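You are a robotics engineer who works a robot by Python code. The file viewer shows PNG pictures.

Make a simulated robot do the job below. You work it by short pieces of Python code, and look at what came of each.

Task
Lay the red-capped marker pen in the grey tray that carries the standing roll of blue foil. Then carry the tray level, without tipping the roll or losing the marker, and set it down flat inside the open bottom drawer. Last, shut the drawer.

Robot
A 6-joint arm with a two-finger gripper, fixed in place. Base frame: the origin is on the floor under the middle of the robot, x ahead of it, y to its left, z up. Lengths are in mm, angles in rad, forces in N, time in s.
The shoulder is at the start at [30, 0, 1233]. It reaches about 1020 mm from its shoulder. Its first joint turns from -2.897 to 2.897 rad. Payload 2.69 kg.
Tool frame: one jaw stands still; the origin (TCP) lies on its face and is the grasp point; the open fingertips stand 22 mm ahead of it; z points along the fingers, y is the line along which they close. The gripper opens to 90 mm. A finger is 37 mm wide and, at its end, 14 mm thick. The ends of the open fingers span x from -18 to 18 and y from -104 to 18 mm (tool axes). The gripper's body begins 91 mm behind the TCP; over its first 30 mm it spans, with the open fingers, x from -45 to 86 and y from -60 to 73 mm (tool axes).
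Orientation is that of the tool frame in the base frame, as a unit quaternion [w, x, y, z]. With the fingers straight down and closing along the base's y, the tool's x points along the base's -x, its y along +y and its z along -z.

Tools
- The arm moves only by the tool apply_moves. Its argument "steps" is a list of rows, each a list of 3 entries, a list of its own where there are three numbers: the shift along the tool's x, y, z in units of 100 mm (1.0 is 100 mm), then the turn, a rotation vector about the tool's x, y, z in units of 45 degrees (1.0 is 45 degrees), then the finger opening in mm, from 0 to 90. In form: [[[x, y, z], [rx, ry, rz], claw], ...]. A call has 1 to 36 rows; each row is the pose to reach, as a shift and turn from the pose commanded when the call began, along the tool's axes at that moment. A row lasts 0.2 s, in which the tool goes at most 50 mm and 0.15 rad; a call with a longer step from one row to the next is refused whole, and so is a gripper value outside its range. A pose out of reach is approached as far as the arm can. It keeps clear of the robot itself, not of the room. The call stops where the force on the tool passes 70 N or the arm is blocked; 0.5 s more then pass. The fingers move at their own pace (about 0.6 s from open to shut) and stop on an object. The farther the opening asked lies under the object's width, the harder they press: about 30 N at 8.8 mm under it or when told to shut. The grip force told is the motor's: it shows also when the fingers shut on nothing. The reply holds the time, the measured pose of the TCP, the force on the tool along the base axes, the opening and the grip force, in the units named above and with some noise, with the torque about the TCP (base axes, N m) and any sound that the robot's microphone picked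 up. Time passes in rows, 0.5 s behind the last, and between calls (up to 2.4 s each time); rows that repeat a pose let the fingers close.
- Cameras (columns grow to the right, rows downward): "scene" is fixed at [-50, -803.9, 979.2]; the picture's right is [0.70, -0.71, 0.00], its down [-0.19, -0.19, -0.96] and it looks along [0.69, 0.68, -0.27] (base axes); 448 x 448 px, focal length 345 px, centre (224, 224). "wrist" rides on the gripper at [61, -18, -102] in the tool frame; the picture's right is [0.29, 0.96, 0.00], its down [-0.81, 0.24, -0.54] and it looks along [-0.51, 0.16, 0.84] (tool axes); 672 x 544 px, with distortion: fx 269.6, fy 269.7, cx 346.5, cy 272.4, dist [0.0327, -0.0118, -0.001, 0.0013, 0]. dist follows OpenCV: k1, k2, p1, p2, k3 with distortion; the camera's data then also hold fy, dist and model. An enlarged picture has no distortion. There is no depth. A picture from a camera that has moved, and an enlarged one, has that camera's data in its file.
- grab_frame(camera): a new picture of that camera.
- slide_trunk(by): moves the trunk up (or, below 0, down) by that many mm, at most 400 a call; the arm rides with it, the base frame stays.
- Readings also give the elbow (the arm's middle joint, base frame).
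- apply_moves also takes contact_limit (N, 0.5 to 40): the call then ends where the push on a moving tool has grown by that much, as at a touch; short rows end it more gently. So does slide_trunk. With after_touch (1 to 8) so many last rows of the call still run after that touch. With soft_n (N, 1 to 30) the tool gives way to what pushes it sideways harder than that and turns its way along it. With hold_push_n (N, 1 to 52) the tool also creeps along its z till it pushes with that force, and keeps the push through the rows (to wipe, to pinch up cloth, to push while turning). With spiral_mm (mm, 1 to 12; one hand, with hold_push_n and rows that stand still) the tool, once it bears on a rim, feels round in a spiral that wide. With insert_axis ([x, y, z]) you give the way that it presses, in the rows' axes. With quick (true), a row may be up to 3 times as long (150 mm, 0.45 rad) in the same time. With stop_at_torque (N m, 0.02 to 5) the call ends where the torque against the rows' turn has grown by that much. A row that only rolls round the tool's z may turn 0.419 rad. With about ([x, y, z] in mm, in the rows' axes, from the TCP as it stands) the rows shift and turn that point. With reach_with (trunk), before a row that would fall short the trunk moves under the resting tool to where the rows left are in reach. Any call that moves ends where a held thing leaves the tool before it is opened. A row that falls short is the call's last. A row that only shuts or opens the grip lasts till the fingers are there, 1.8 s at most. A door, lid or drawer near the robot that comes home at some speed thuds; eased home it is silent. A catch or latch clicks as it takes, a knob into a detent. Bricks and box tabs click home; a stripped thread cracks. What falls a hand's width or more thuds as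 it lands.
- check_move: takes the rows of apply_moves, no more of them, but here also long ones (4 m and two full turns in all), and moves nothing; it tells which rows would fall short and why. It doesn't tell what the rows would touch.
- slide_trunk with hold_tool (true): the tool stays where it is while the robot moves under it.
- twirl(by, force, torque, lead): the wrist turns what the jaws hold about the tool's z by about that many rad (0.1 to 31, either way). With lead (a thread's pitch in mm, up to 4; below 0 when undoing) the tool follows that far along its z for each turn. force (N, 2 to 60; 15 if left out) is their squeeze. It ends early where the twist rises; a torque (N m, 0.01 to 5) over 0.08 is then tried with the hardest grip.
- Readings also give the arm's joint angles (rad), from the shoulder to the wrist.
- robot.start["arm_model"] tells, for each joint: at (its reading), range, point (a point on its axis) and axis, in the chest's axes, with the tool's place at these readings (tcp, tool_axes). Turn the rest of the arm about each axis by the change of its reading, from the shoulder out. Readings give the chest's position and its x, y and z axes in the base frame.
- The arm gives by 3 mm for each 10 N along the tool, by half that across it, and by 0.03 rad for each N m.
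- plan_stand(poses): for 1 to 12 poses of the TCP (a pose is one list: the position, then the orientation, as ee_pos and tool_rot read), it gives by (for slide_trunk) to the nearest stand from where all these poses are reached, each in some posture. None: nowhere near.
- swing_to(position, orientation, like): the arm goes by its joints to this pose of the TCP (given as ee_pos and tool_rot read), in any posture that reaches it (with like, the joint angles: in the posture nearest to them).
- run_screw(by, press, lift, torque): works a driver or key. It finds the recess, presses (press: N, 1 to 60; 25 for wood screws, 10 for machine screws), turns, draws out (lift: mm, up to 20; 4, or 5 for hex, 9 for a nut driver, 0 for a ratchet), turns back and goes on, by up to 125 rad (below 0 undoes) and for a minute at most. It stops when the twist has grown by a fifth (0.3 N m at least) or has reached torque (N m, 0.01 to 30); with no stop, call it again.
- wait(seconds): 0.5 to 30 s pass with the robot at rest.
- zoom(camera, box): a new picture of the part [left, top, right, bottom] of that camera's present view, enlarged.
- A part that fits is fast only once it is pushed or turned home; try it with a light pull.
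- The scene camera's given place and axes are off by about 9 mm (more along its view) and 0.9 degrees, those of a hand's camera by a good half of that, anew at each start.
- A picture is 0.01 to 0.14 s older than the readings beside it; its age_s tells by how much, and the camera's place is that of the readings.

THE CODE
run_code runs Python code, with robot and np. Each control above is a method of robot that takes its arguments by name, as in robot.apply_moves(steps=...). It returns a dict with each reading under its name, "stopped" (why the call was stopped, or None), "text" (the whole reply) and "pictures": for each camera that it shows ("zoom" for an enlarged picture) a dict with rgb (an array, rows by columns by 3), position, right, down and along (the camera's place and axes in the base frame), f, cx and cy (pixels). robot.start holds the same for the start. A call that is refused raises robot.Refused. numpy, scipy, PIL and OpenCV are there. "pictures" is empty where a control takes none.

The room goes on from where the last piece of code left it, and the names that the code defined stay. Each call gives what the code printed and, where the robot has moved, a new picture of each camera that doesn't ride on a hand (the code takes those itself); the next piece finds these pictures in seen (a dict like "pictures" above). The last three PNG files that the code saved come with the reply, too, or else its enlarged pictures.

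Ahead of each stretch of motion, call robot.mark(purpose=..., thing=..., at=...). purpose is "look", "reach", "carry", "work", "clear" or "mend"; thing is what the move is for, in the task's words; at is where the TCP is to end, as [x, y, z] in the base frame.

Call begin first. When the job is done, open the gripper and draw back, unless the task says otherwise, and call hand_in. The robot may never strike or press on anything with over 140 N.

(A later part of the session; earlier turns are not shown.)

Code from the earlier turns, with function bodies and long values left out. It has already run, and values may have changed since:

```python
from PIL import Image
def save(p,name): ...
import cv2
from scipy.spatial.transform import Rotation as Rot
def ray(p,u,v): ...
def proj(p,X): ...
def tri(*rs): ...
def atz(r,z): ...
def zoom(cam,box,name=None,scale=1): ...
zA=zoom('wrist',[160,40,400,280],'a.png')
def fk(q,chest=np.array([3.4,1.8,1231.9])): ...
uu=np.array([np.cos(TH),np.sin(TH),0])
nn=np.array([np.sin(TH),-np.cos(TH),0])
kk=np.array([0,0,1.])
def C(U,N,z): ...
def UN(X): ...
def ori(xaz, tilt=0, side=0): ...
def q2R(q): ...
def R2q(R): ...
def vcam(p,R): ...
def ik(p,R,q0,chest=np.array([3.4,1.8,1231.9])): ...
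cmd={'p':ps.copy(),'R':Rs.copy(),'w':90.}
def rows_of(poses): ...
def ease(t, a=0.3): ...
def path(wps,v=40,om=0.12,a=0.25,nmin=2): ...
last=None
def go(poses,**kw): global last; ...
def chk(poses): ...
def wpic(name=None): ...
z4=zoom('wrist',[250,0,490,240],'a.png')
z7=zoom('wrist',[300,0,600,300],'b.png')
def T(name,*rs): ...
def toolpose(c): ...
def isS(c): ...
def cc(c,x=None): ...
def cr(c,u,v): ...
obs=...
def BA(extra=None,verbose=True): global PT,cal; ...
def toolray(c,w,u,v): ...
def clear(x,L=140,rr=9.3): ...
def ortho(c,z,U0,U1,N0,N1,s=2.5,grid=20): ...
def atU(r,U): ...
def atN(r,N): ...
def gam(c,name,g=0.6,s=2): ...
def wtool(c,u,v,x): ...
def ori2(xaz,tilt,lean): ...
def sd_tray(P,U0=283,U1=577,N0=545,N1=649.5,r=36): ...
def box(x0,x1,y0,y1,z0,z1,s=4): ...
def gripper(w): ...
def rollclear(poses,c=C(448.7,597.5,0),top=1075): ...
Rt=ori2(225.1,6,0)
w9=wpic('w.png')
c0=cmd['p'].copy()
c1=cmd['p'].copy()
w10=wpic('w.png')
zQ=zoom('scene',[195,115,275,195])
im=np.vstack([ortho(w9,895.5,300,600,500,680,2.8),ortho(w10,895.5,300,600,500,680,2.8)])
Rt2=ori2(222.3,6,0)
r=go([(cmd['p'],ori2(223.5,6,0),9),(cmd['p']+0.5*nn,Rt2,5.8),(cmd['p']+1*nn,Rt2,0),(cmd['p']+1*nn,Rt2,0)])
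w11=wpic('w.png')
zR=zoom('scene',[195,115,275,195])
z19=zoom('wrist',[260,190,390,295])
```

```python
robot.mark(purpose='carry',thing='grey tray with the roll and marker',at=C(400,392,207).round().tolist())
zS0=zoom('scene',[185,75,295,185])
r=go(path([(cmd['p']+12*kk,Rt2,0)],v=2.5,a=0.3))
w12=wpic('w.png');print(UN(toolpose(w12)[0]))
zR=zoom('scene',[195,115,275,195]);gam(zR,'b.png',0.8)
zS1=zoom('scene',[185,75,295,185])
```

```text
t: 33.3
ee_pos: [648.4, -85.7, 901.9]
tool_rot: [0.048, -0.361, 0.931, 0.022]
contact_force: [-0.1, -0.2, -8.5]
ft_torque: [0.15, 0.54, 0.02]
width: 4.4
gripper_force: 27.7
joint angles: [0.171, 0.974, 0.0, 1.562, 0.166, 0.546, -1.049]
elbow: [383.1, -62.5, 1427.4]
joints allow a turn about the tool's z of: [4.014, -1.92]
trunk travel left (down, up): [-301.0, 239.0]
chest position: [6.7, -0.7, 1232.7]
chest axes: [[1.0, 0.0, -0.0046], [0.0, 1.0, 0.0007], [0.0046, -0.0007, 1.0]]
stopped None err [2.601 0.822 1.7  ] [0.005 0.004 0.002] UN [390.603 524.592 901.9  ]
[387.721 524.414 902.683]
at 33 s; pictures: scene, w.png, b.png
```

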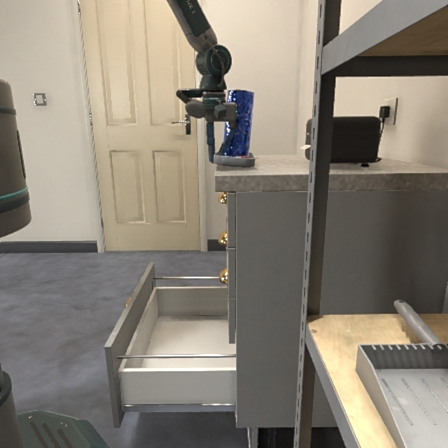

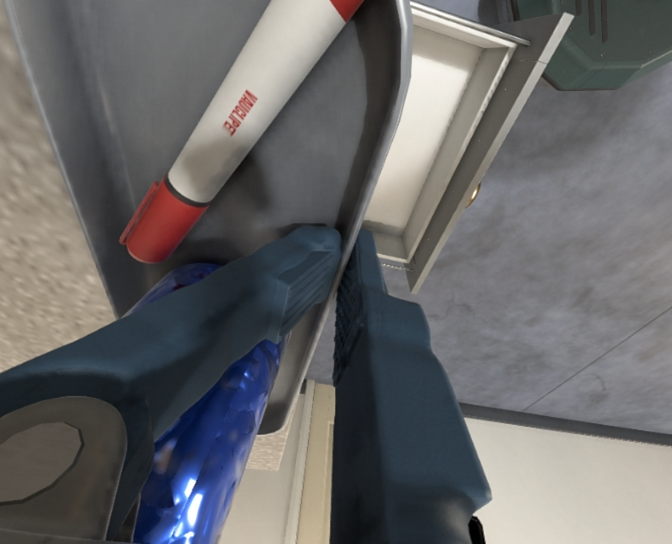

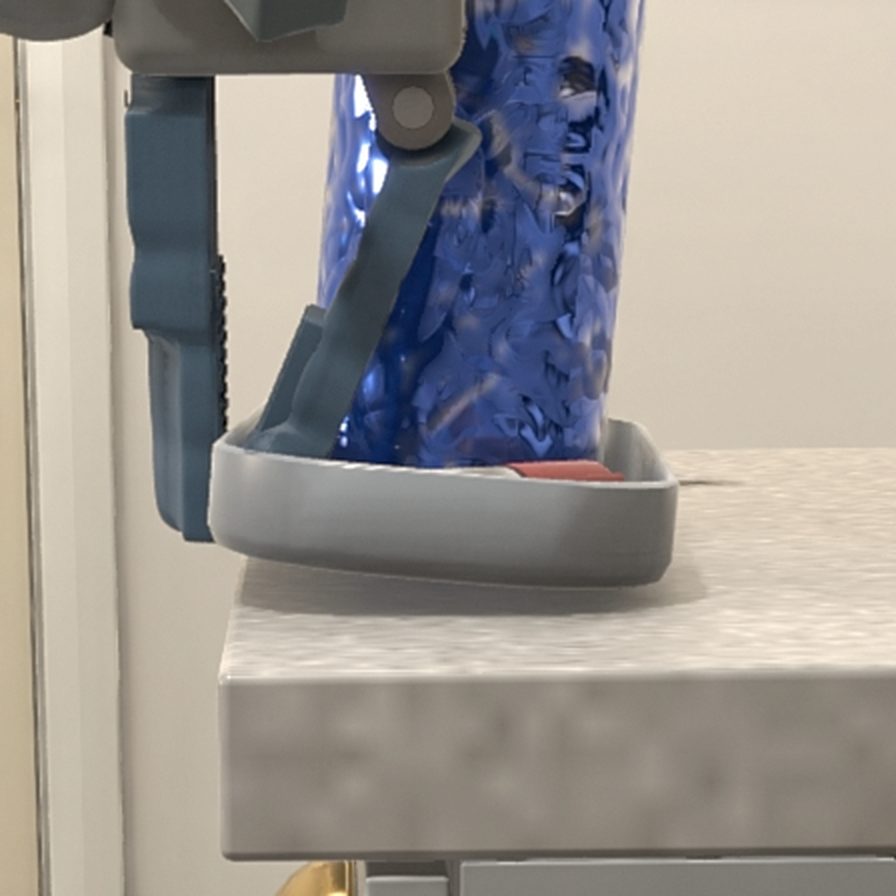

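```python
from scipy.optimize import linprog
def cap(phi,com,mu,zc=14,W=10.3,tau=2400,ht=None,rf=4.5,wrench=None,verbose=False):
    f=np.radians(phi);ey=-np.array([0,np.cos(f),np.sin(f)]);ez=np.array([0,np.sin(f),-np.cos(f)])
    Pb=np.array([0,rf-rf*np.cos(f),rf-rf*np.sin(f)]);tcp=Pb-zc*ez;piv=tcp-48*ey-84*ez
    rim=np.array([0,3.2,25.]);ex=np.array([1.,0,0])
    for th in np.radians(np.arange(0,27,0.02)):
        bc=piv+92*(np.cos(th)*ez+np.sin(th)*ey)
        ha=th+np.radians(4);nh=np.cos(ha)*ey-np.sin(ha)*ez;dh=np.cos(ha)*ez+np.sin(ha)*ey
        s=-(rim-bc)@dh
        if bc[2]<25 and bc[1]-8.7<3.2: Pt=np.array([0,3.2,bc[2]]);nt=np.array([0,-1.,0]);k='ball';break
        if s>0 and (rim-bc)@nh<8.7: Pt=rim;nt=nh;k='pad';break
        if np.linalg.norm(rim-bc)<8.7: Pt=rim;nt=(rim-bc)/8.7;k='edge';break
    cols=[]
    for P,n,h,t in((Pb,-ey,15,0),(Pt,nt,13.5,1)):
        t2=np.cross(n,ex)
        for sx in(-1,1):
            for a in np.linspace(0,2*np.pi,32,endpoint=False):
                F=n+mu*(np.cos(a)*ex+np.sin(a)*t2);Q=P+sx*h*ex
                cols.append(np.r_[F,np.cross(Q,F),-t*np.cross(Q-piv,F)[0]])
    A=np.array(cols).T;G=np.array([0,0,-W]);L=np.r_[G,np.cross([com[0],com[1],90],G),0]
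    A=np.c_[A,L];c=np.zeros(A.shape[1]);c[-1]=-1
    r=linprog(c,A_eq=A,b_eq=np.r_[np.zeros(6),tau])
    tip=min((tcp+22*ez)[2],(tcp+22*ez+9*ey)[2])
    if verbose: print('phi',phi,'zc',zc,k,'s %.1f ballh %.1f open %.1f tip %.1f alpha %.1f'%(s,bc[2],39-92*np.sin(th),tip,np.degrees(np.arcsin(-nt[2]))),'tcp',tcp)
    return round(-r.fun,2) if r.status==0 else r.status
mus=(0.5,0.7,0.9,1.1)
print('now',[cap(4.7,(35,56),m,zc=15.5,W=8.5,verbose=m==0.5) for m in mus])
for phi,zc in((0,19),(10,17),(24,14),(30,14),(30,8),(35,14),(40,14),(40,8),(45,14),(55,14)):
    cap(phi,(0,60),1,zc,verbose=True)
    for com in((52,44),(41,55),(0,65)): print('   ',com,[cap(phi,com,m,zc) for m in mus])
zU=zoom('scene',[160,20,310,170]);gam(zU,'a.png',0.7)
zV=zoom('wrist',[90,220,330,460]);gam(zV,'b.png',0.7,1)
```

```text
phi 4.7 zc 15.5 ball s 1.9 ballh 19.5 open 4.1 tip -3.1 alpha -0.0 tcp [ 0.    -1.255 19.579]
now [0.93, 1.0, 1.08, 1.21]
phi 0 zc 19 ball s -2.1 ballh 22.9 open 2.9 tip 1.5 alpha -0.0 tcp [ 0.   0.  23.5]
    (52, 44) [2, 1.11, 1.25, 1.42]
    (41, 55) [0.92, 1.02, 1.14, 1.3]
    (0, 65) [0.85, 0.94, 1.05, 1.22]
phi 10 zc 17 ball s 1.3 ballh 21.3 open 5.7 tip -2.8 alpha -0.0 tcp [ 0.    -2.884 20.46 ]
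    (52, 44) [2, 1.05, 1.11, 1.19]
    (41, 55) [0.85, 0.89, 0.93, 0.98]
    (0, 65) [0.75, 0.77, 0.8, 0.83]
phi 24 zc 14 pad s 5.1 ballh 20.0 open 8.6 tip -8.3 alpha 0.7 tcp [ 0.    -5.305 15.459]
    (52, 44) [2, 1.39, 1.44, 1.47]
    (41, 55) [1.12, 1.15, 1.18, 1.2]
    (0, 65) [0.97, 0.99, 1.0, 1.01]
phi 30 zc 14 pad s 5.1 ballh 21.2 open 10.8 tip -9.2 alpha 8.1 tcp [ 0.    -6.397 14.374]
    (52, 44) [2, 1.41, 1.5, 1.57]
    (41, 55) [1.14, 1.21, 1.27, 1.32]
    (0, 65) [1.03, 1.06, 1.1, 1.12]
phi 30 zc 8 pad s 10.6 ballh 15.5 open 8.4 tip -14.4 alpha 6.6 tcp [ 0.    -3.397  9.178]
    (52, 44) [2, 1.5, 1.59, 1.66]
    (41, 55) [1.22, 1.28, 1.34, 1.38]
    (0, 65) [1.08, 1.11, 1.14, 1.17]
phi 35 zc 14 pad s 4.9 ballh 22.4 open 12.6 tip -9.8 alpha 14.3 tcp [ 0.    -7.216 13.387]
    (52, 44) [2, 1.41, 1.53, 1.63]
    (41, 55) [1.15, 1.24, 1.33, 1.41]
    (0, 65) [1.06, 1.12, 1.17, 1.22]
phi 40 zc 14 pad s 4.5 ballh 23.8 open 14.4 tip -10.3 alpha 20.5 tcp [ 0.    -7.946 12.332]
    (52, 44) [2, 1.41, 1.54, 1.66]
    (41, 55) [1.14, 1.26, 1.36, 1.46]
    (0, 65) [1.08, 1.16, 1.24, 1.31]
phi 40 zc 8 pad s 10.1 ballh 18.3 open 12.2 tip -14.9 alpha 19.1 tcp [ 0.    -4.09   7.736]
    (52, 44) [2, 1.51, 1.64, 1.77]
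    (41, 55) [1.22, 1.34, 1.45, 1.55]
    (0, 65) [1.15, 1.23, 1.31, 1.37]
phi 45 zc 14 pad s 4.0 ballh 25.3 open 16.1 tip -10.7 alpha 26.6 tcp [ 0.    -8.581 11.218]
    (52, 44) [1.21, 1.4, 1.54, 1.68]
    (41, 55) [1.13, 1.26, 1.39, 1.51]
    (0, 65) [1.09, 1.18, 1.28, 1.37]
phi 55 zc 14 pad s 2.3 ballh 28.6 open 19.2 tip -11.1 alpha 38.6 tcp [ 0.    -9.549  8.844]
    (52, 44) [1.16, 1.35, 1.52, 1.68]
    (41, 55) [1.08, 1.24, 1.39, 1.54]
    (0, 65) [1.07, 1.19, 1.32, 1.44]
at 33 s; pictures: a.png, b.png
```

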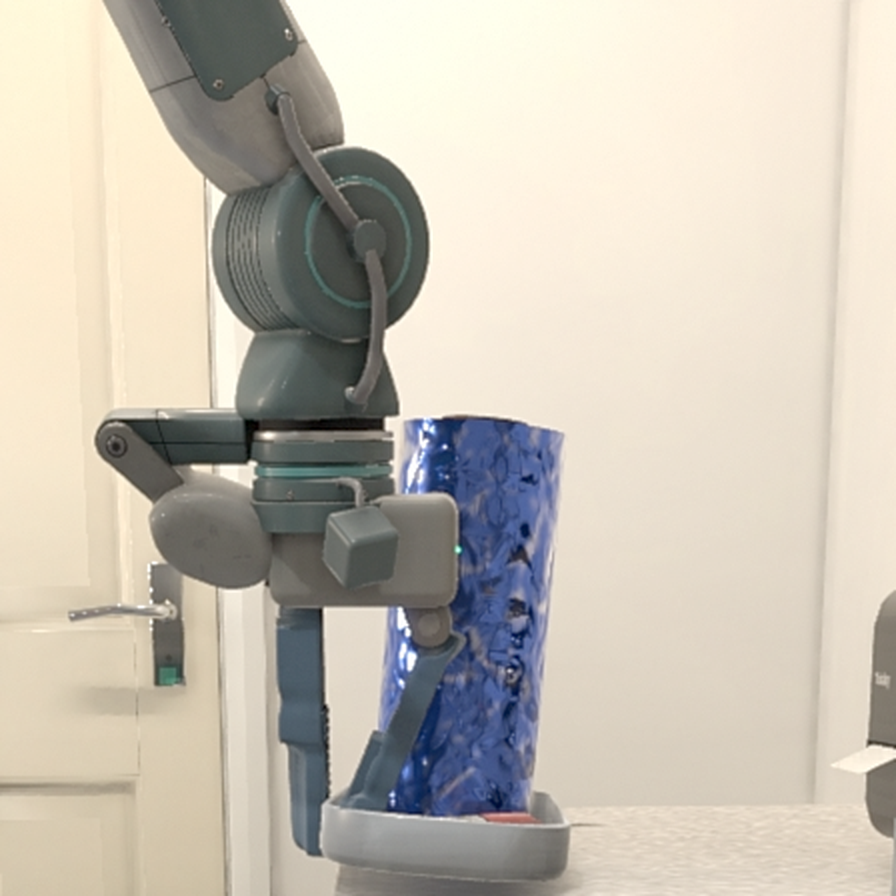

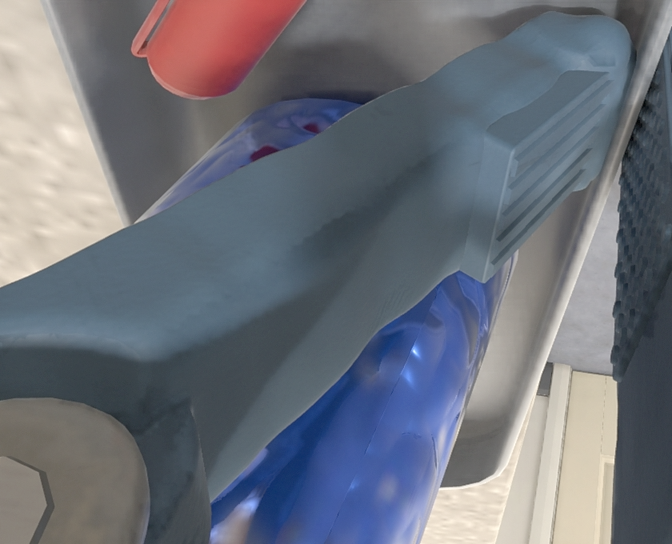

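```python
Rt3=ori2(224.9,6,0);c0=cmd['p'].copy()
robot.mark(purpose='mend',thing='grey tray',at=(c0+C(0,-10,-12)).round().tolist())
r=go(path([(c0+C(0,-9,-4),ori2(224.6,6,0),0),(c0+C(0,-10,-12),Rt3,0)],v=3.5,om=0.02,a=0.3))
w13=wpic('w.png');print(UN(toolpose(w13)[0]))
zR=zoom('scene',[190,115,270,195]);gam(zR,'b.png',0.8)
im=np.vstack([ortho(w13,895.5,300,600,490,650,2.8),ortho(w13,878,300,600,490,650,2.8)]);Image.fromarray((255*(im/255.)**0.7).astype('uint8')).save('c.png')
```

```text
t: 35.5
ee_pos: [639.8, -77.8, 889.3]
tool_rot: [0.053, -0.383, 0.922, 0.022]
contact_force: [1.1, -0.4, -7.2]
ft_torque: [0.07, 0.23, -0.02]
width: 3.0
gripper_force: 26.9
joint angles: [0.166, 0.983, 0.0, 1.592, 0.194, 0.504, -1.119]
elbow: [385.6, -58.9, 1423.1]
joints allow a turn about the tool's z of: [4.014, -1.92]
trunk travel left (down, up): [-301.0, 239.0]
chest position: [6.6, -0.6, 1232.7]
chest axes: [[1.0, 0.0, -0.0046], [0.0, 1.0, 0.0007], [0.0046, -0.0007, 1.0]]
stopped None err [1.17 1.75 1.1 ] [ 0.007 -0.007  0.004] UN [390.271 512.919 889.3  ]
[388.906 514.32  891.72 ]
at 35 s; pictures: scene, w.png, b.png, c.png
```

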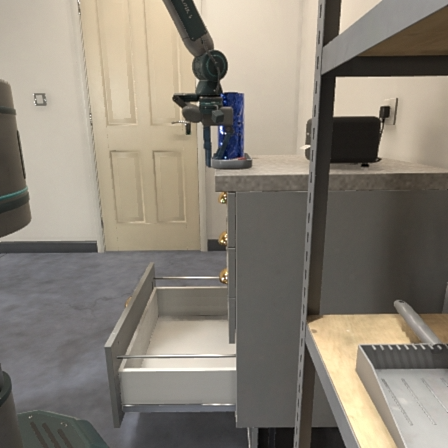

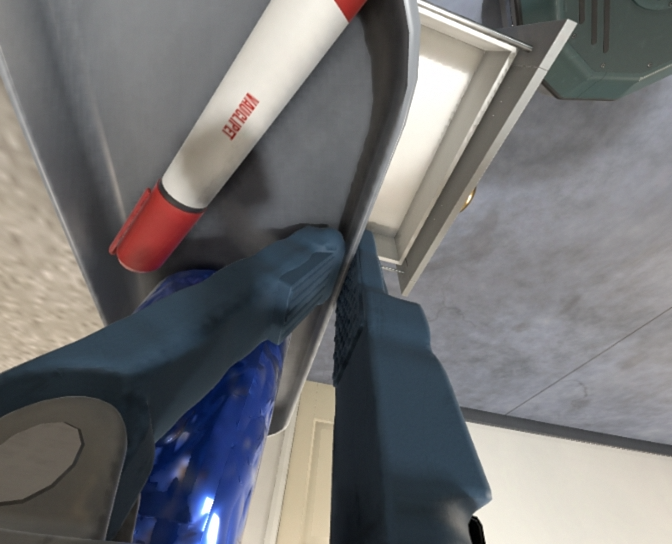

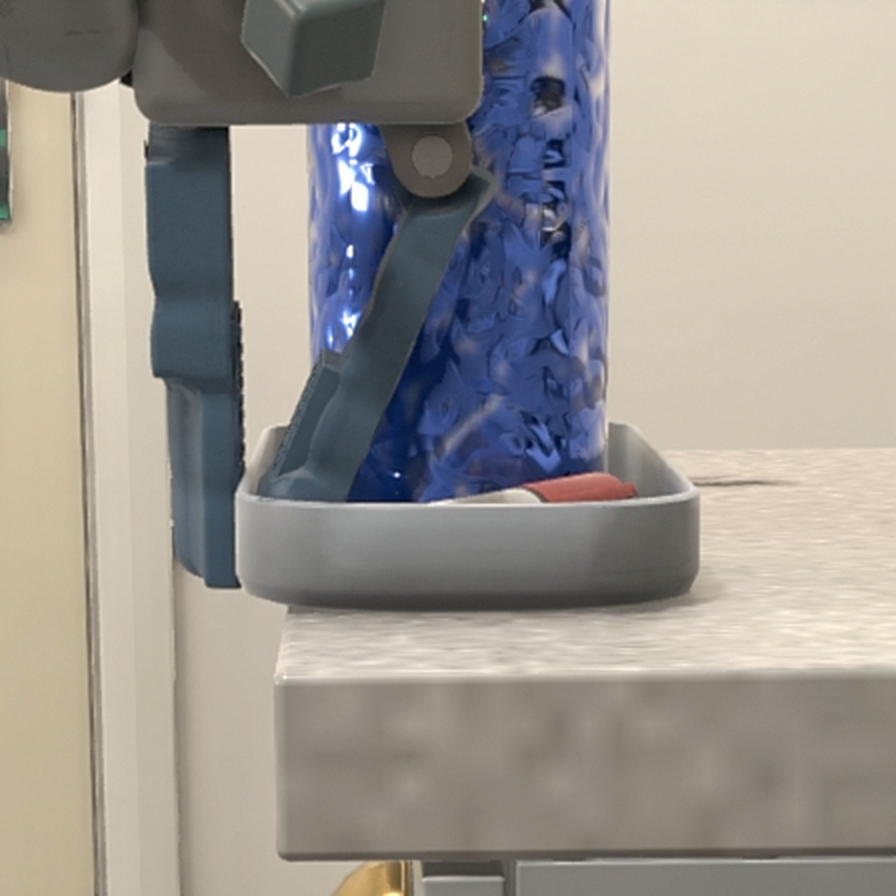

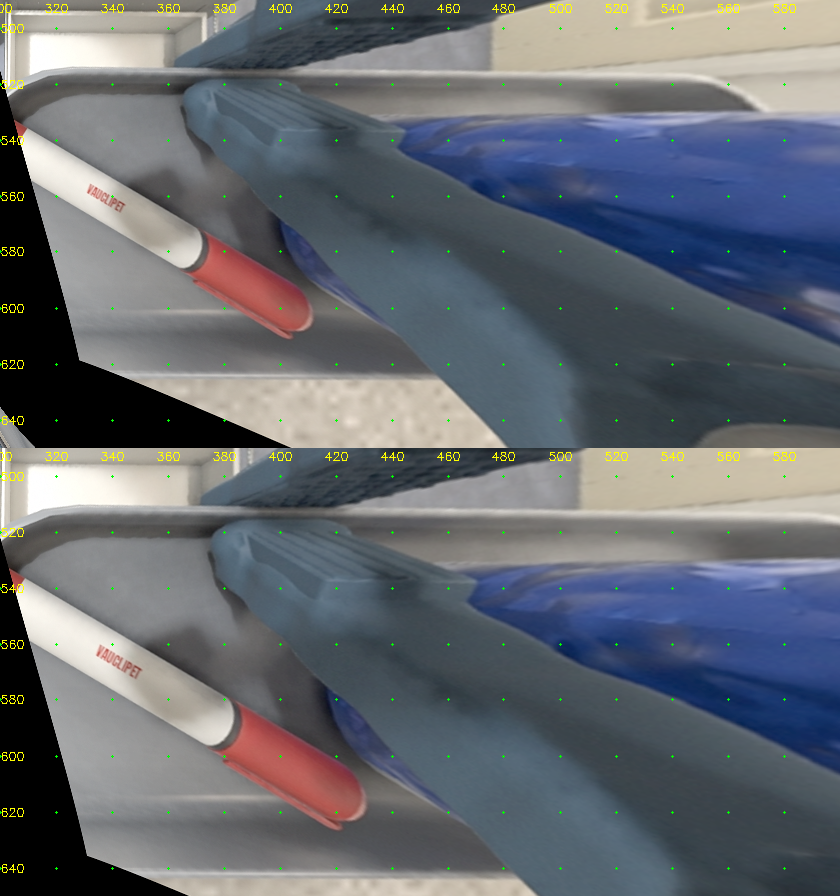

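```python
c0=cmd['p'].copy()
def Rl(phi,az=224.9,t=0): return ori2(az,t,-phi)
print(UN(Rl(25)[:,2]))
PL=c0+C(11,-6.3,-6.3)
pre=[(c0-0.5*kk,Rt3,13)]
cmd['w']=13
pp=pre+path([(c0+C(1,-2.2,-0.8),Rl(2,t=5.5),13),(PL,Rl(25),13)],v=4,om=0.07,a=0.25)
chk(pp);print(rollclear(pp,C(451,569.5,0)))
q=last['joint angles']
for p,R,w in pp[::2]:
    q,e=ik(p,R,q);print(q)
r=go(pp)
w14=wpic('w.png');print(UN(toolpose(w14)[0]))
zR=zoom('scene',[190,115,270,195]);gam(zR,'b.png',0.8)
im=np.vstack([ortho(w14,895.5,300,600,490,650,2.8),ortho(w14,878,300,600,490,650,2.8)]);Image.fromarray((255*(im/255.)**0.7).astype('uint8')).save('c.png')
```

```text
[-0.007  0.423 -0.906]
10 every row is in reach
{'thumb': np.float64(2.1), 'plate': np.float64(24.8), 'body': np.float64(3.5), 'wrist': np.float64(15.5), 'side': np.float64(36.2), 'cam': np.float64(73.4)}
[ 0.164  1.002  0.     1.571  0.17   0.515 -1.094]
[ 0.144  0.989  0.     1.607  0.098  0.454 -1.016]
[ 0.093  0.97   0.     1.679 -0.221  0.322 -0.674]
[ 0.04   0.967  0.     1.734 -0.795  0.267 -0.072]
[-0.003  0.976  0.     1.765 -1.284  0.311  0.442]
t: 38.8
ee_pos: [642.8, -66.3, 883.4]
tool_rot: [0.085, -0.375, 0.902, -0.197]
contact_force: [-0.1, -0.1, -0.4]
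ft_torque: [0.03, -0.01, 0.01]
width: 12.8
gripper_force: 0.1
joint angles: [-0.005, 0.963, 0.0, 1.778, -1.325, 0.309, 0.482]
elbow: [386.0, 1.2, 1430.7]
joints allow a turn about the tool's z of: [2.443, -3.491]
trunk travel left (down, up): [-301.0, 239.0]
chest position: [6.1, -0.3, 1231.6]
chest axes: [[1.0, 0.0, -0.0037], [0.0, 1.0, 0.0001], [0.0037, -0.0001, 1.0]]
stopped None err [1.018 0.972 1.5  ] [ 0.007 -0.001  0.006] UN [400.607 507.052 883.4  ]
[399.816 509.04  884.304]
at 39 s; pictures: scene, w.png, b.png, c.png
```

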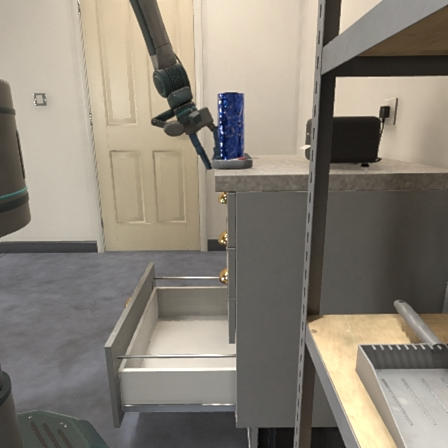

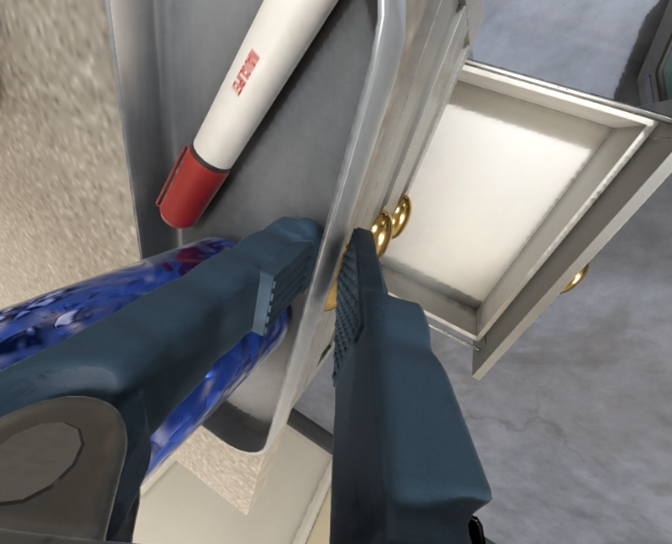

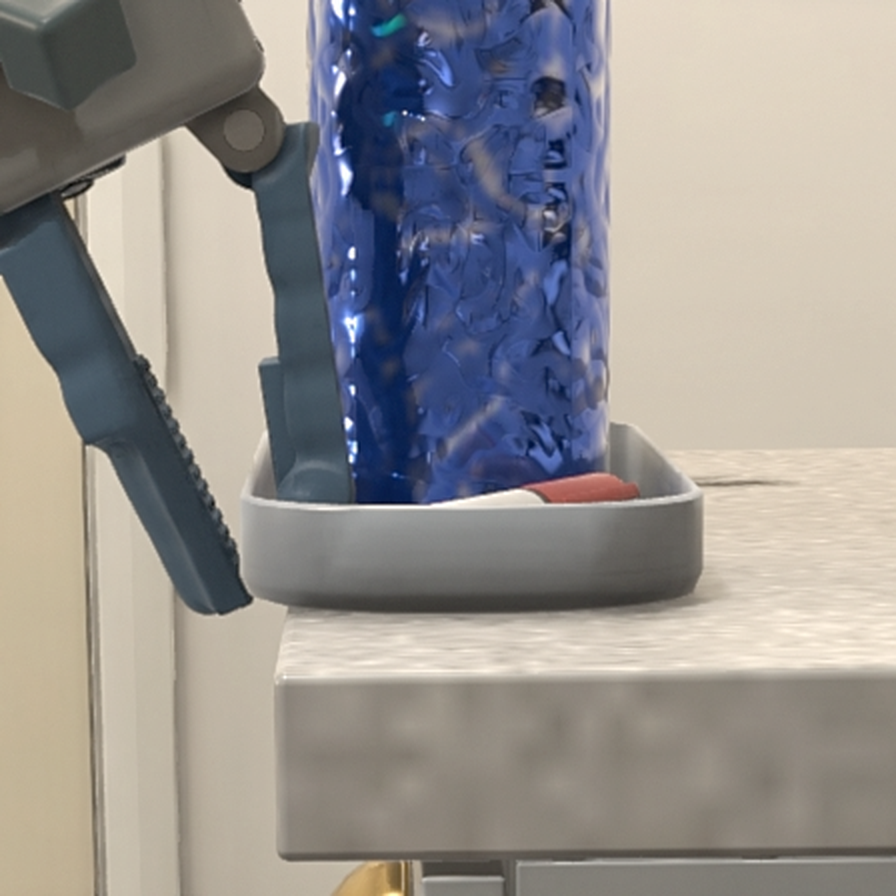

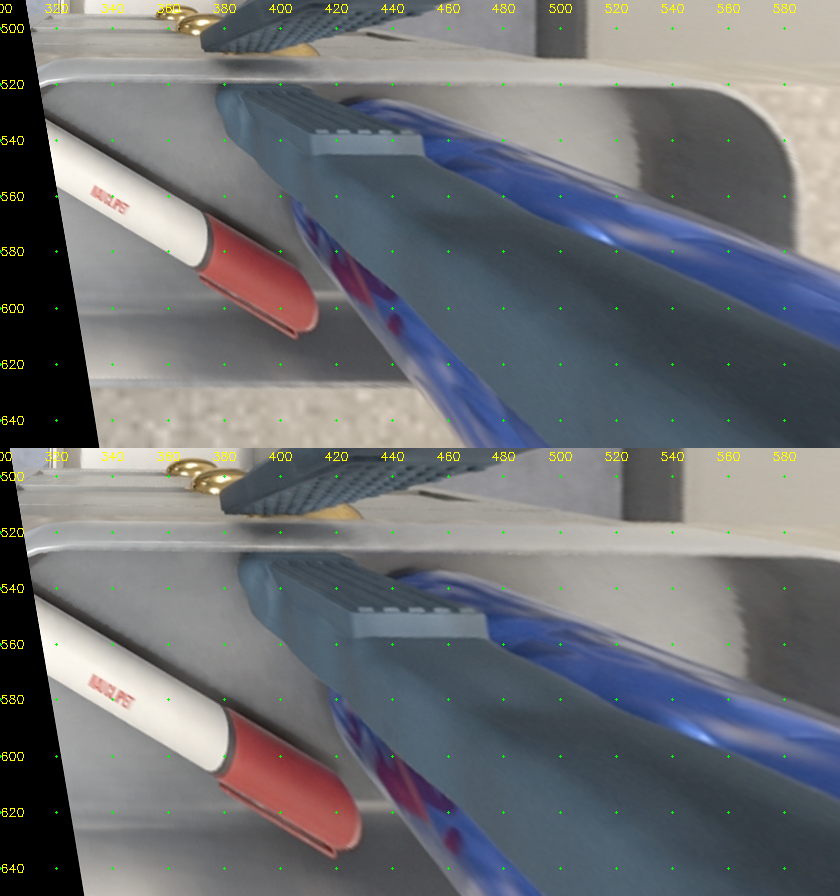

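```python
c0=cmd['p'].copy();P=c0+C(4,1.5,-1.5)
robot.mark(purpose='reach',thing='grey tray',at=P.round().tolist())
r=go([(c0+C(2,0.5,-0.8),Rl(25),13),(P,Rl(25),9.8),(P,Rl(25),6.5),(P,Rl(25),0),(P,Rl(25),0)])
w15=wpic('w.png');print(UN(toolpose(w15)[0]))
zR=zoom('scene',[190,115,270,195]);gam(zR,'b.png',0.8)
def rollfit(c):
    im=np.asarray(c['rgb']).astype(float);m=((im[...,2]-im[...,0]>12)&(im[...,2]-im[...,1]>12)).astype('uint8')
    return m
z19=zoom('wrist',[250,190,390,305]);gam(z19,'a.png',0.6,1)
```

```text
t: 40.6
ee_pos: [646.6, -65.1, 882.0]
tool_rot: [0.082, -0.375, 0.902, -0.196]
contact_force: [2.6, -0.4, 1.5]
mean force: [1.44, -0.24, 1.13]
ft_torque: [0.23, 0.32, -0.04]
width: 5.9
gripper_force: 30.2
joint angles: [-0.009, 0.97, 0.0, 1.765, -1.29, 0.312, 0.449]
elbow: [385.6, 1.6, 1430.8]
joints allow a turn about the tool's z of: [2.618, -3.491]
trunk travel left (down, up): [-301.0, 239.0]
chest position: [6.3, -0.3, 1231.7]
chest axes: [[1.0, 0.0, -0.0039], [0.0, 1.0, 0.0001], [0.0039, -0.0001, 1.0]]
stopped None err [0.954 0.35  1.6  ] [0.006 0.005 0.005] UN [404.116 508.94  882.   ]
[403.308 509.66  881.373]
at 41 s; pictures: scene, w.png, b.png, a.png
```

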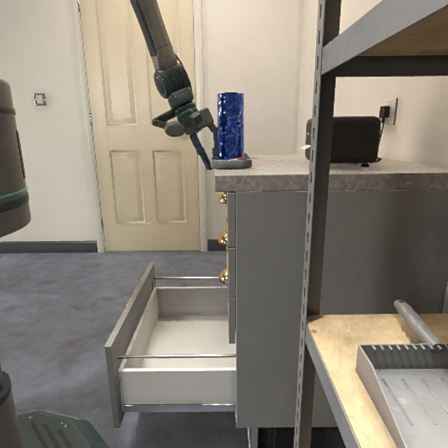

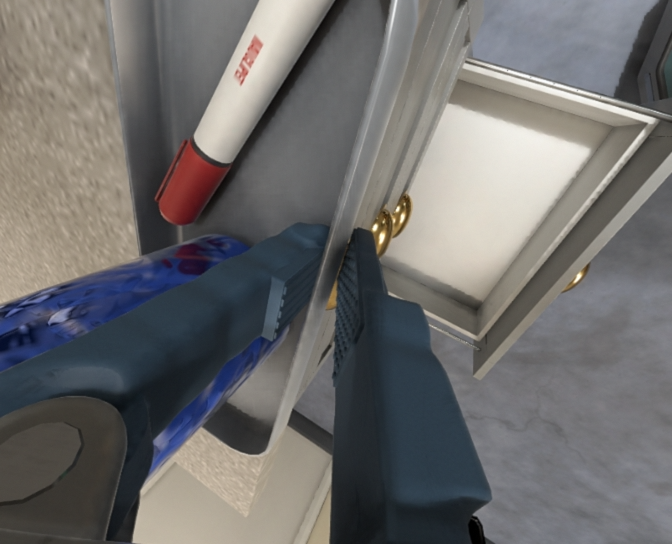

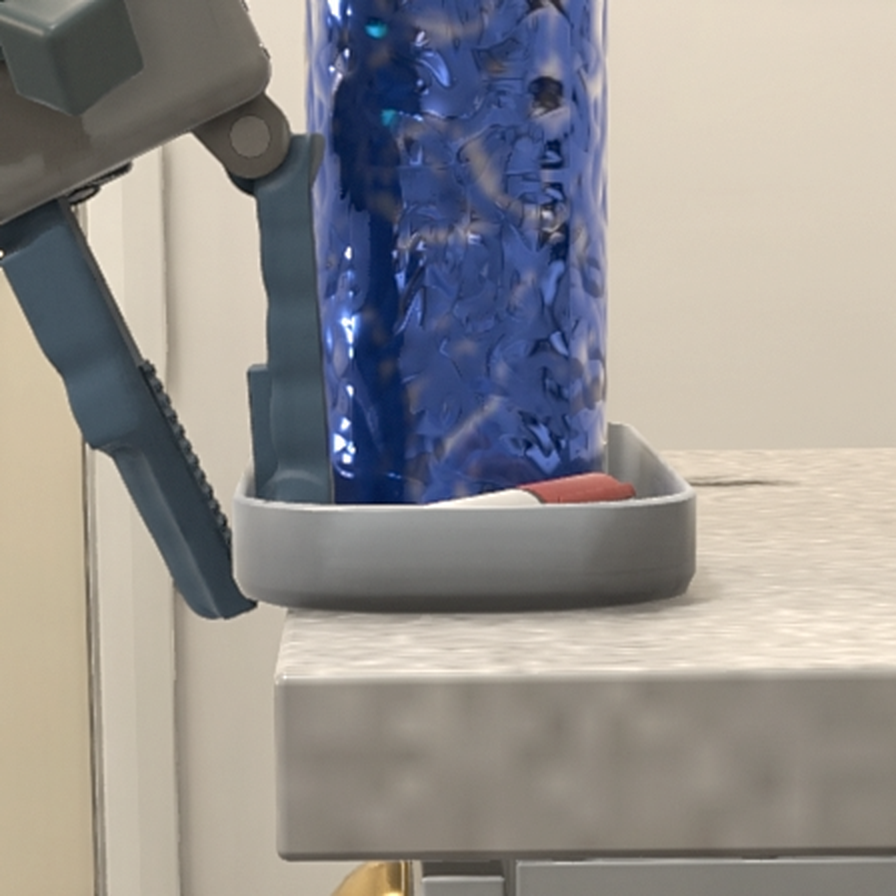

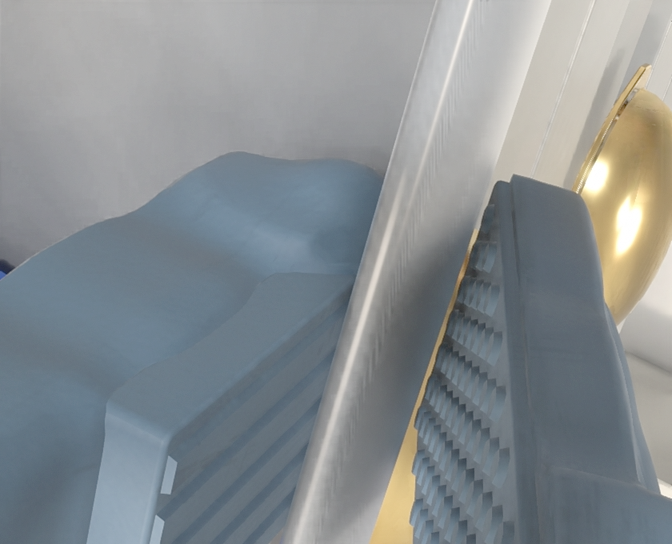

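```python
u2=np.array([np.cos(np.radians(44.9)),np.sin(np.radians(44.9)),0]);n2=np.array([u2[1],-u2[0],0])
def Rh(phi,pitch,yaw=0): return Rot.from_rotvec(np.radians(yaw)*kk).as_matrix()@Rot.from_rotvec(np.radians(pitch)*n2).as_matrix()@Rl(phi)
print((Rh(25,5)@Rl(25).T@u2))
robot.mark(purpose='carry',thing='grey tray with the roll and marker',at=C(385,430,212).round().tolist())
zS0=zoom('scene',[180,70,290,180])
r=go(path([(cmd['p']+12*kk,Rh(26,0.8),0)],v=2.8,a=0.3))
w16=wpic('w.png');print(UN(toolpose(w16)[0]))
zR=zoom('scene',[190,115,270,195]);gam(zR,'b.png',0.8)
zS1=zoom('scene',[180,70,290,180]);gam(zS1,'a.png',0.8)
t=np.array(r['ft_torque']);print('Mu',t@u2,'Mn',t@n2)
```

```text
[0.706 0.703 0.087]
t: 42.5
ee_pos: [644.1, -65.7, 892.8]
tool_rot: [0.089, -0.374, 0.901, -0.203]
contact_force: [-0.4, -0.3, -9.5]
ft_torque: [0.17, 0.72, -0.03]
width: 7.1
gripper_force: 29.6
joint angles: [-0.01, 0.941, 0.0, 1.798, -1.356, 0.314, 0.517]
elbow: [379.3, 5.9, 1437.8]
joints allow a turn about the tool's z of: [2.443, -3.491]
trunk travel left (down, up): [-301.0, 239.0]
chest position: [6.0, 0.1, 1231.8]
chest axes: [[1.0, 0.0, -0.0048], [0.0, 1.0, 0.0001], [0.0048, -0.0001, 1.0]]
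stopped None err [-1.546 -0.25   0.4  ] [0.001 0.009 0.005] UN [401.943 507.566 892.8  ]
[400.638 507.683 893.207]
Mu 0.6286453033018202 Mn -0.390006516146285
at 42 s; pictures: scene, w.png, b.png, a.png
```

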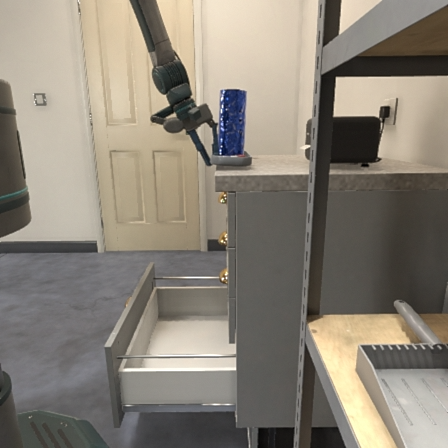

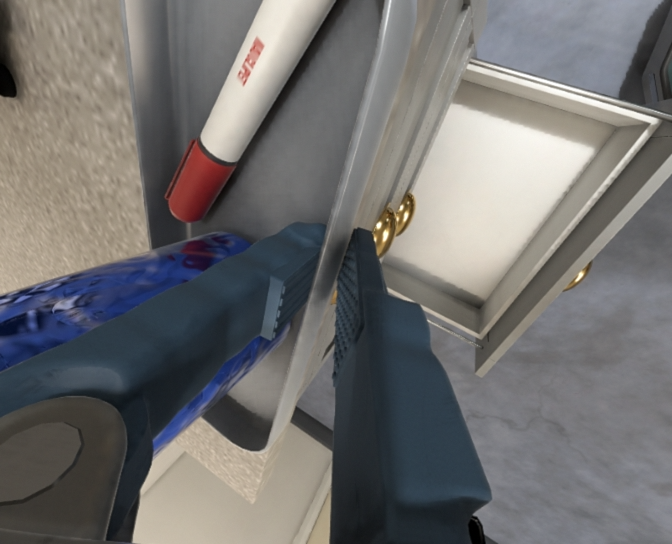

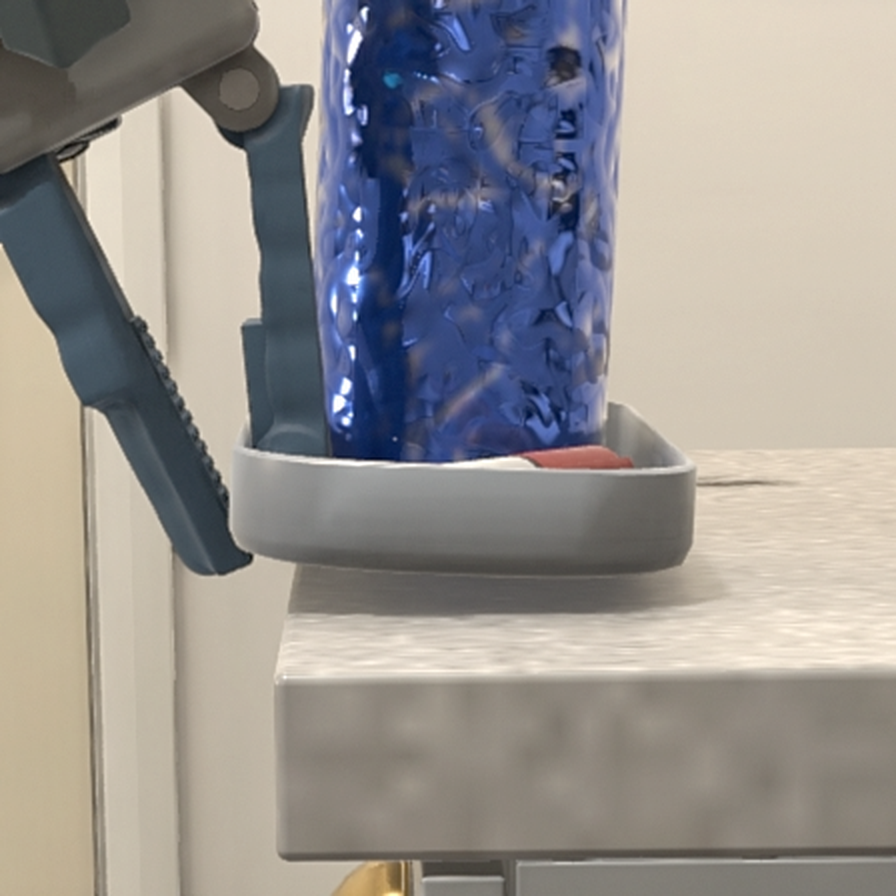

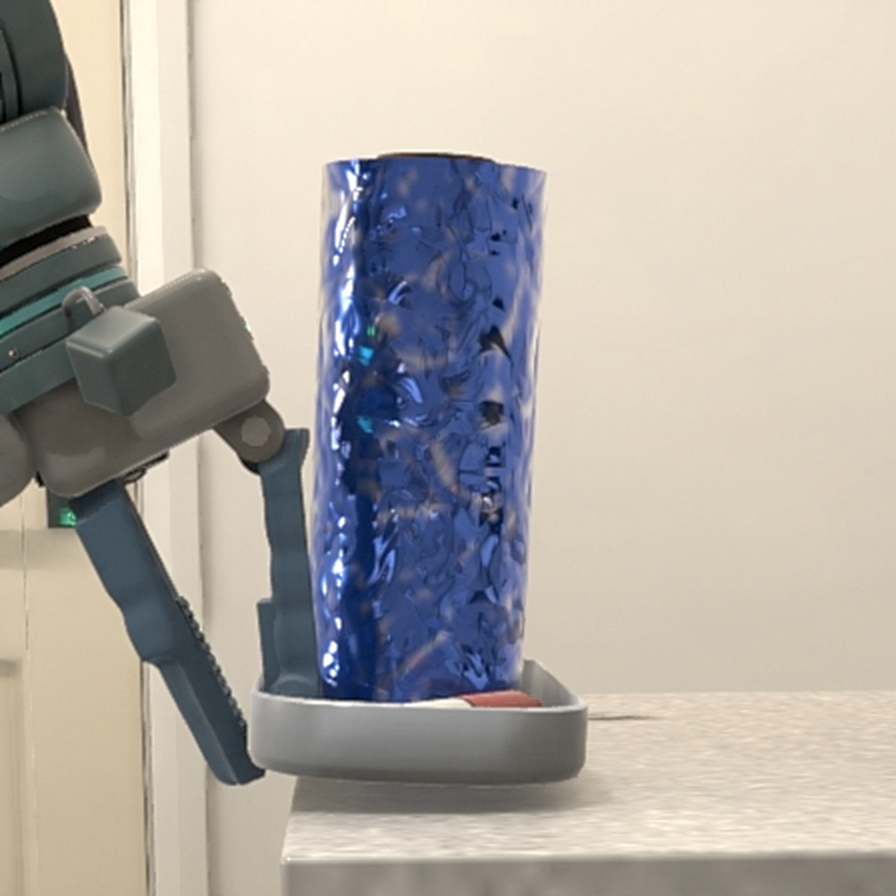

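```python
def rolltilt(c,U,v0=None,v1=None):
    im=np.asarray(c['rgb']).astype(float);m=((im[...,2]-im[...,0]>18)&(im[...,2]-im[...,1]>16))
    ys=np.where(m.sum(1)>25)[0];a,b=ys.min(),ys.max();P=[]
    for y in range(int(a+0.08*(b-a)),int(a+0.85*(b-a))):
        xs=np.where(m[y])[0]
        if len(xs)>25: P.append(UN(atU(cr(c,xs.max()+1,y+.5),U)))
    P=np.array(P);k=np.polyfit(P[:,2],P[:,1],1)
    for _ in range(3):
        e=P[:,1]-np.polyval(k,P[:,2]);Q=P[e>np.percentile(e,40)];k=np.polyfit(Q[:,2],Q[:,1],1)
    return round(float(np.degrees(np.arctan(k[0]))),2),round(float(np.polyval(k,P[:,2].max())),1),round(float(P[:,2].max()),1)
zS2=zoom('scene',[180,70,290,180])
print(rolltilt(zS0,453),rolltilt(zS1,453),rolltilt(zS2,453))
w17=wpic()
def flow(a,b,boxes):
    A=cv2.cvtColor(np.asarray(a['rgb']).astype('uint8'),cv2.COLOR_RGB2GRAY).astype('f4');B=cv2.cvtColor(np.asarray(b['rgb']).astype('uint8'),cv2.COLOR_RGB2GRAY).astype('f4');out=[]
    for x0,y0,x1,y1 in boxes:
        s=20;M=cv2.matchTemplate(B[y0-s:y1+s,x0-s:x1+s],A[y0:y1,x0:x1],cv2.TM_CCOEFF_NORMED);j,i=np.unravel_index(M.argmax(),M.shape)
        try: dx=(M[j,i-1]-M[j,i+1])/2/(M[j,i-1]-2*M[j,i]+M[j,i+1]);dy=(M[j-1,i]-M[j+1,i])/2/(M[j-1,i]-2*M[j,i]+M[j+1,i])
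        except: dx=dy=0
        out.append((round(float(i-s+dx),2),round(float(j-s+dy),2),round(float(M.max()),2)))
    return out
BX=[(160,130,245,230),(235,385,275,440),(170,235,230,265)]
print(flow(w15,w16,BX),flow(w16,w17,BX))
z20=zoom('wrist',[370,40,672,390],'a.png')
z21=zoom('scene',[95,320,215,440]);gam(z21,'b.png',0.7)
z22=zoom('scene',[135,250,245,360]);gam(z22,'c.png',0.7)
```

```text
(-0.57, 610.2, 1057.2) (2.27, 618.1, 1066.5) (2.26, 618.1, 1066.5)
[(6.04, -0.74, 0.98), (0.1, -5.51, 0.99), (6.2, -3.17, 0.91)] [(0.0, -0.01, 1.0), (0.0, -0.02, 1.0), (0.01, 0.01, 1.0)]
at 42 s; pictures: a.png, b.png, c.png
```

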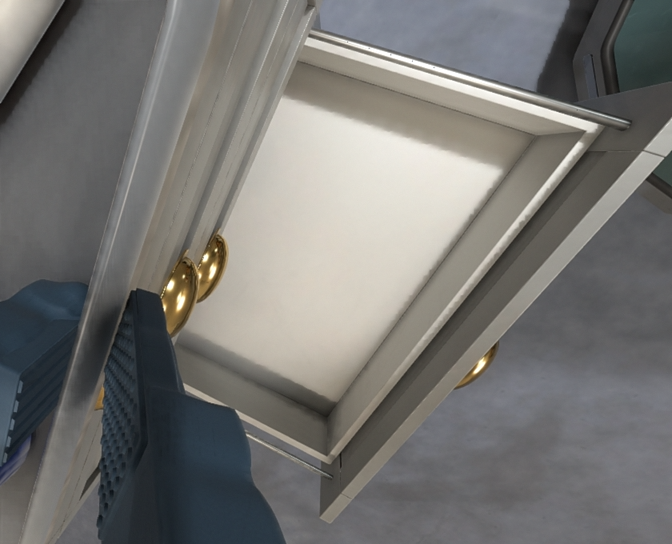

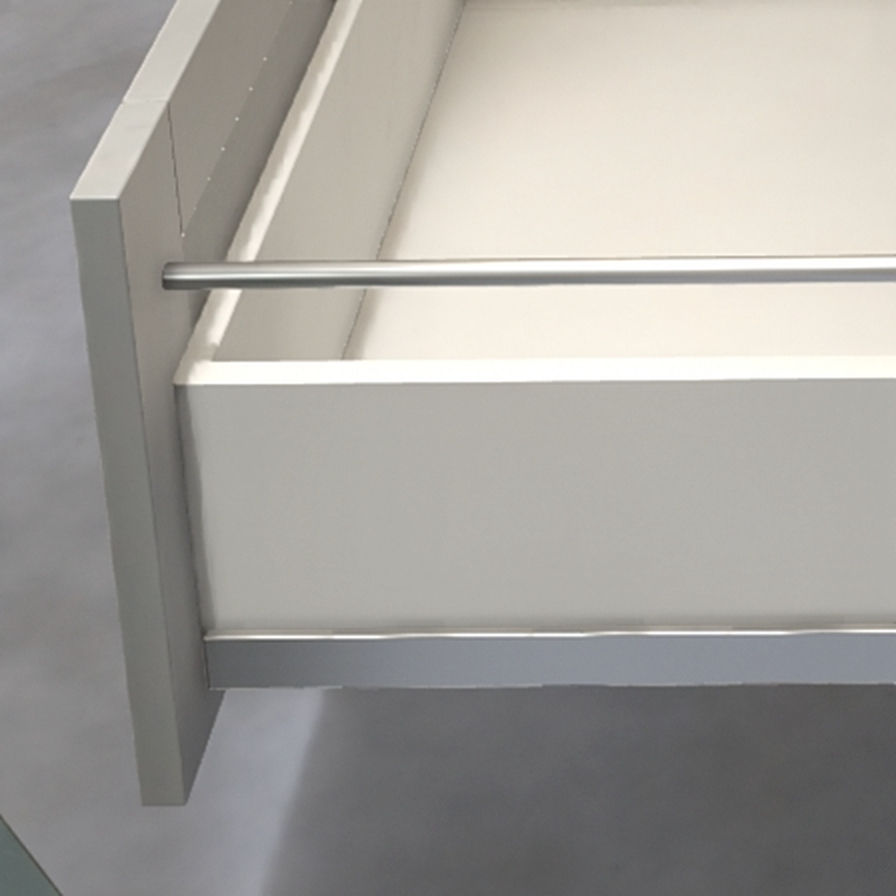

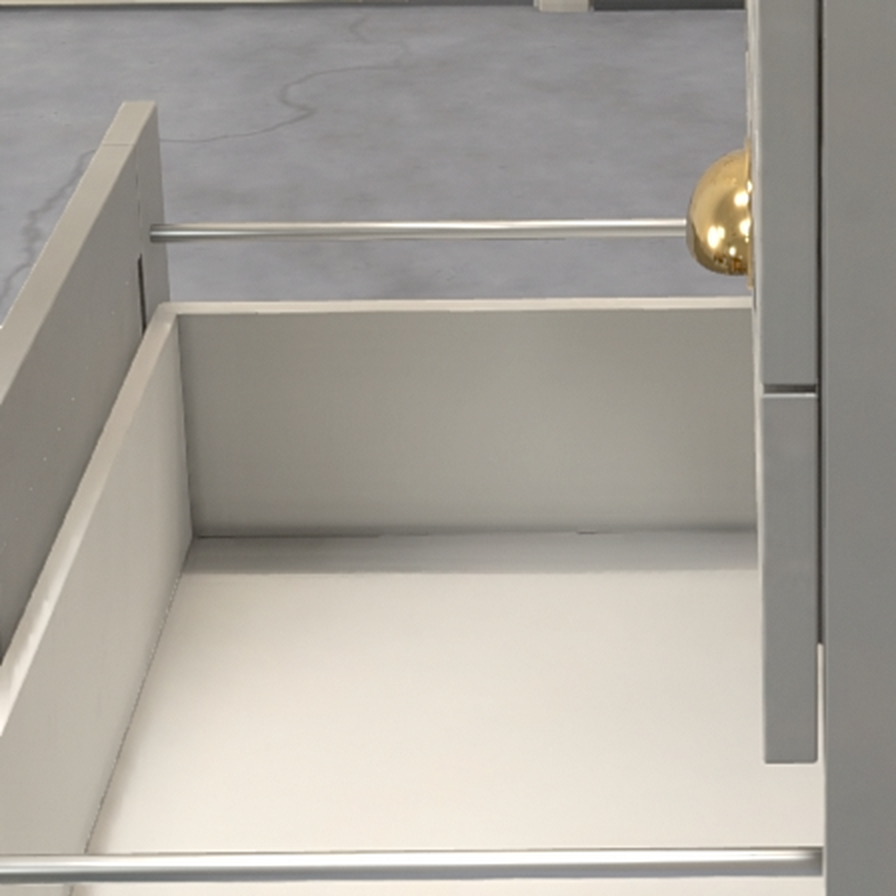

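```python
obs['dno']=[(zA,277,24),(z21,70.5/2,200/2)];obs['dni']=[(zA,263,33),(z21,120/2,200/2)]
obs['dfo']=[(z4,565,396),(z22,123/2,102/2),(z20,331,524)];obs['dfi']=[(z4,553,401),(z22,157/2,101/2),(z20,319.5,517)]
obs['dfloor']=[(z4,497,317),(z22,193/2,538/2),(z7,625,37),(z20,328,416)]
obs['dnfloor']=[(zA,305,109),(z20,536,134)] if False else obs['dfloor'];del obs['dnfloor']
obs['boxfar']=[(z22,177/2,314/2),(z20,327,455),(z4,516,347)]
obs['boxnear']=[(z21,212/2,361/2),(z20,585,131)]
obs['railnear']=[(z21,164/2,276/2),(z20,629,125)]
obs['railfar']=[(z22,152/2,233/2),(z20,332,476),(z4,531,362)]
BA(verbose=False)
def V(X): return np.array([X@u2,X@n2,X[2]])
def D(U,N,z): return U*u2+N*n2+z*kk
for k in PT: print(k,V(PT[k]).round(1))
def atU2(r,U):
    o,d=r;return o+d*(U-o@u2)/(d@u2)
Un=V(PT['dni'])[0];zf=PT['dfloor'][2]
print('near floor corner',V(atz(cr(z20,536,134),zf)))
print('front above: bottom outer',V(atU2(cr(z22,765/2,762/2),Un)),'inner',V(atU2(cr(z22,817/2,762/2),Un)))
print('panel bottom',V(atU2(cr(z21,143/2,805/2),Un)))
print('box bottom',V(atU2(cr(z21,209/2,688/2),Un+22)))
Um=(Un+V(PT['dfi'])[0])/2
print('handle',[V(atU2(cr(z22,u/2,v/2),Um)).round() for u,v in((686,222),(745,148),(740,277))])
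print('handle ends',[V(atz(cr(z4,*q),480)).round() for q in((197,317),(248,391))])
p,R=toolpose(w16);print('tcp',V(p),'cmd',V(cmd['p']))
zW=zoom('scene',[140,60,260,180]);gam(zW,'a.png',0.7)
```

```text
cal [10.556  2.829  9.072 -0.001 -0.007  0.007  0.567 -2.026 -0.775 -0.005
  0.001  0.002 14.733 22.244  0.647] rms 0.7221498803912404 max 3.3718901701087587
cfar [799.1 520.6 869.2]
cnear [199.8 523.1 869.5]
roll [ 460.2  590.5 1074.1]
stain [650.4 653.5 869.3]
dno [199.3 223.5 418.9]
dni [198.4 241.2 419.3]
dfo [795.6 221.9 418.9]
dfi [794.6 239.7 419.3]
dfloor [753.2 251.7 184.8]
butt [220.3 812.6 879.5]
capline [256.5 894.6 879.5]
lab1 [402.7 774.4 930.1]
lab2 [402.7 756.3 919.7]
boxfar [750.9 252.6 317. ]
boxnear [244.3 253.5 315.8]
railnear [236.5 240.9 359.6]
railfar [757.1 241.8 360.5]
near floor corner [242.205 257.653 184.839]
front above: bottom outer [198.418 553.518 426.429] inner [198.418 570.366 426.281]
panel bottom [198.418 224.919 153.393]
box bottom [220.418 246.824 186.523]
handle [array([496., 525., 482.]), array([496., 550., 515.]), array([496., 547., 456.])]
handle ends [array([448., 550., 480.]), array([550., 551., 480.])]
tcp [408.563 501.327 893.207] cmd [411.137 502.104 892.4  ]
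at 42 s; pictures: a.png
```

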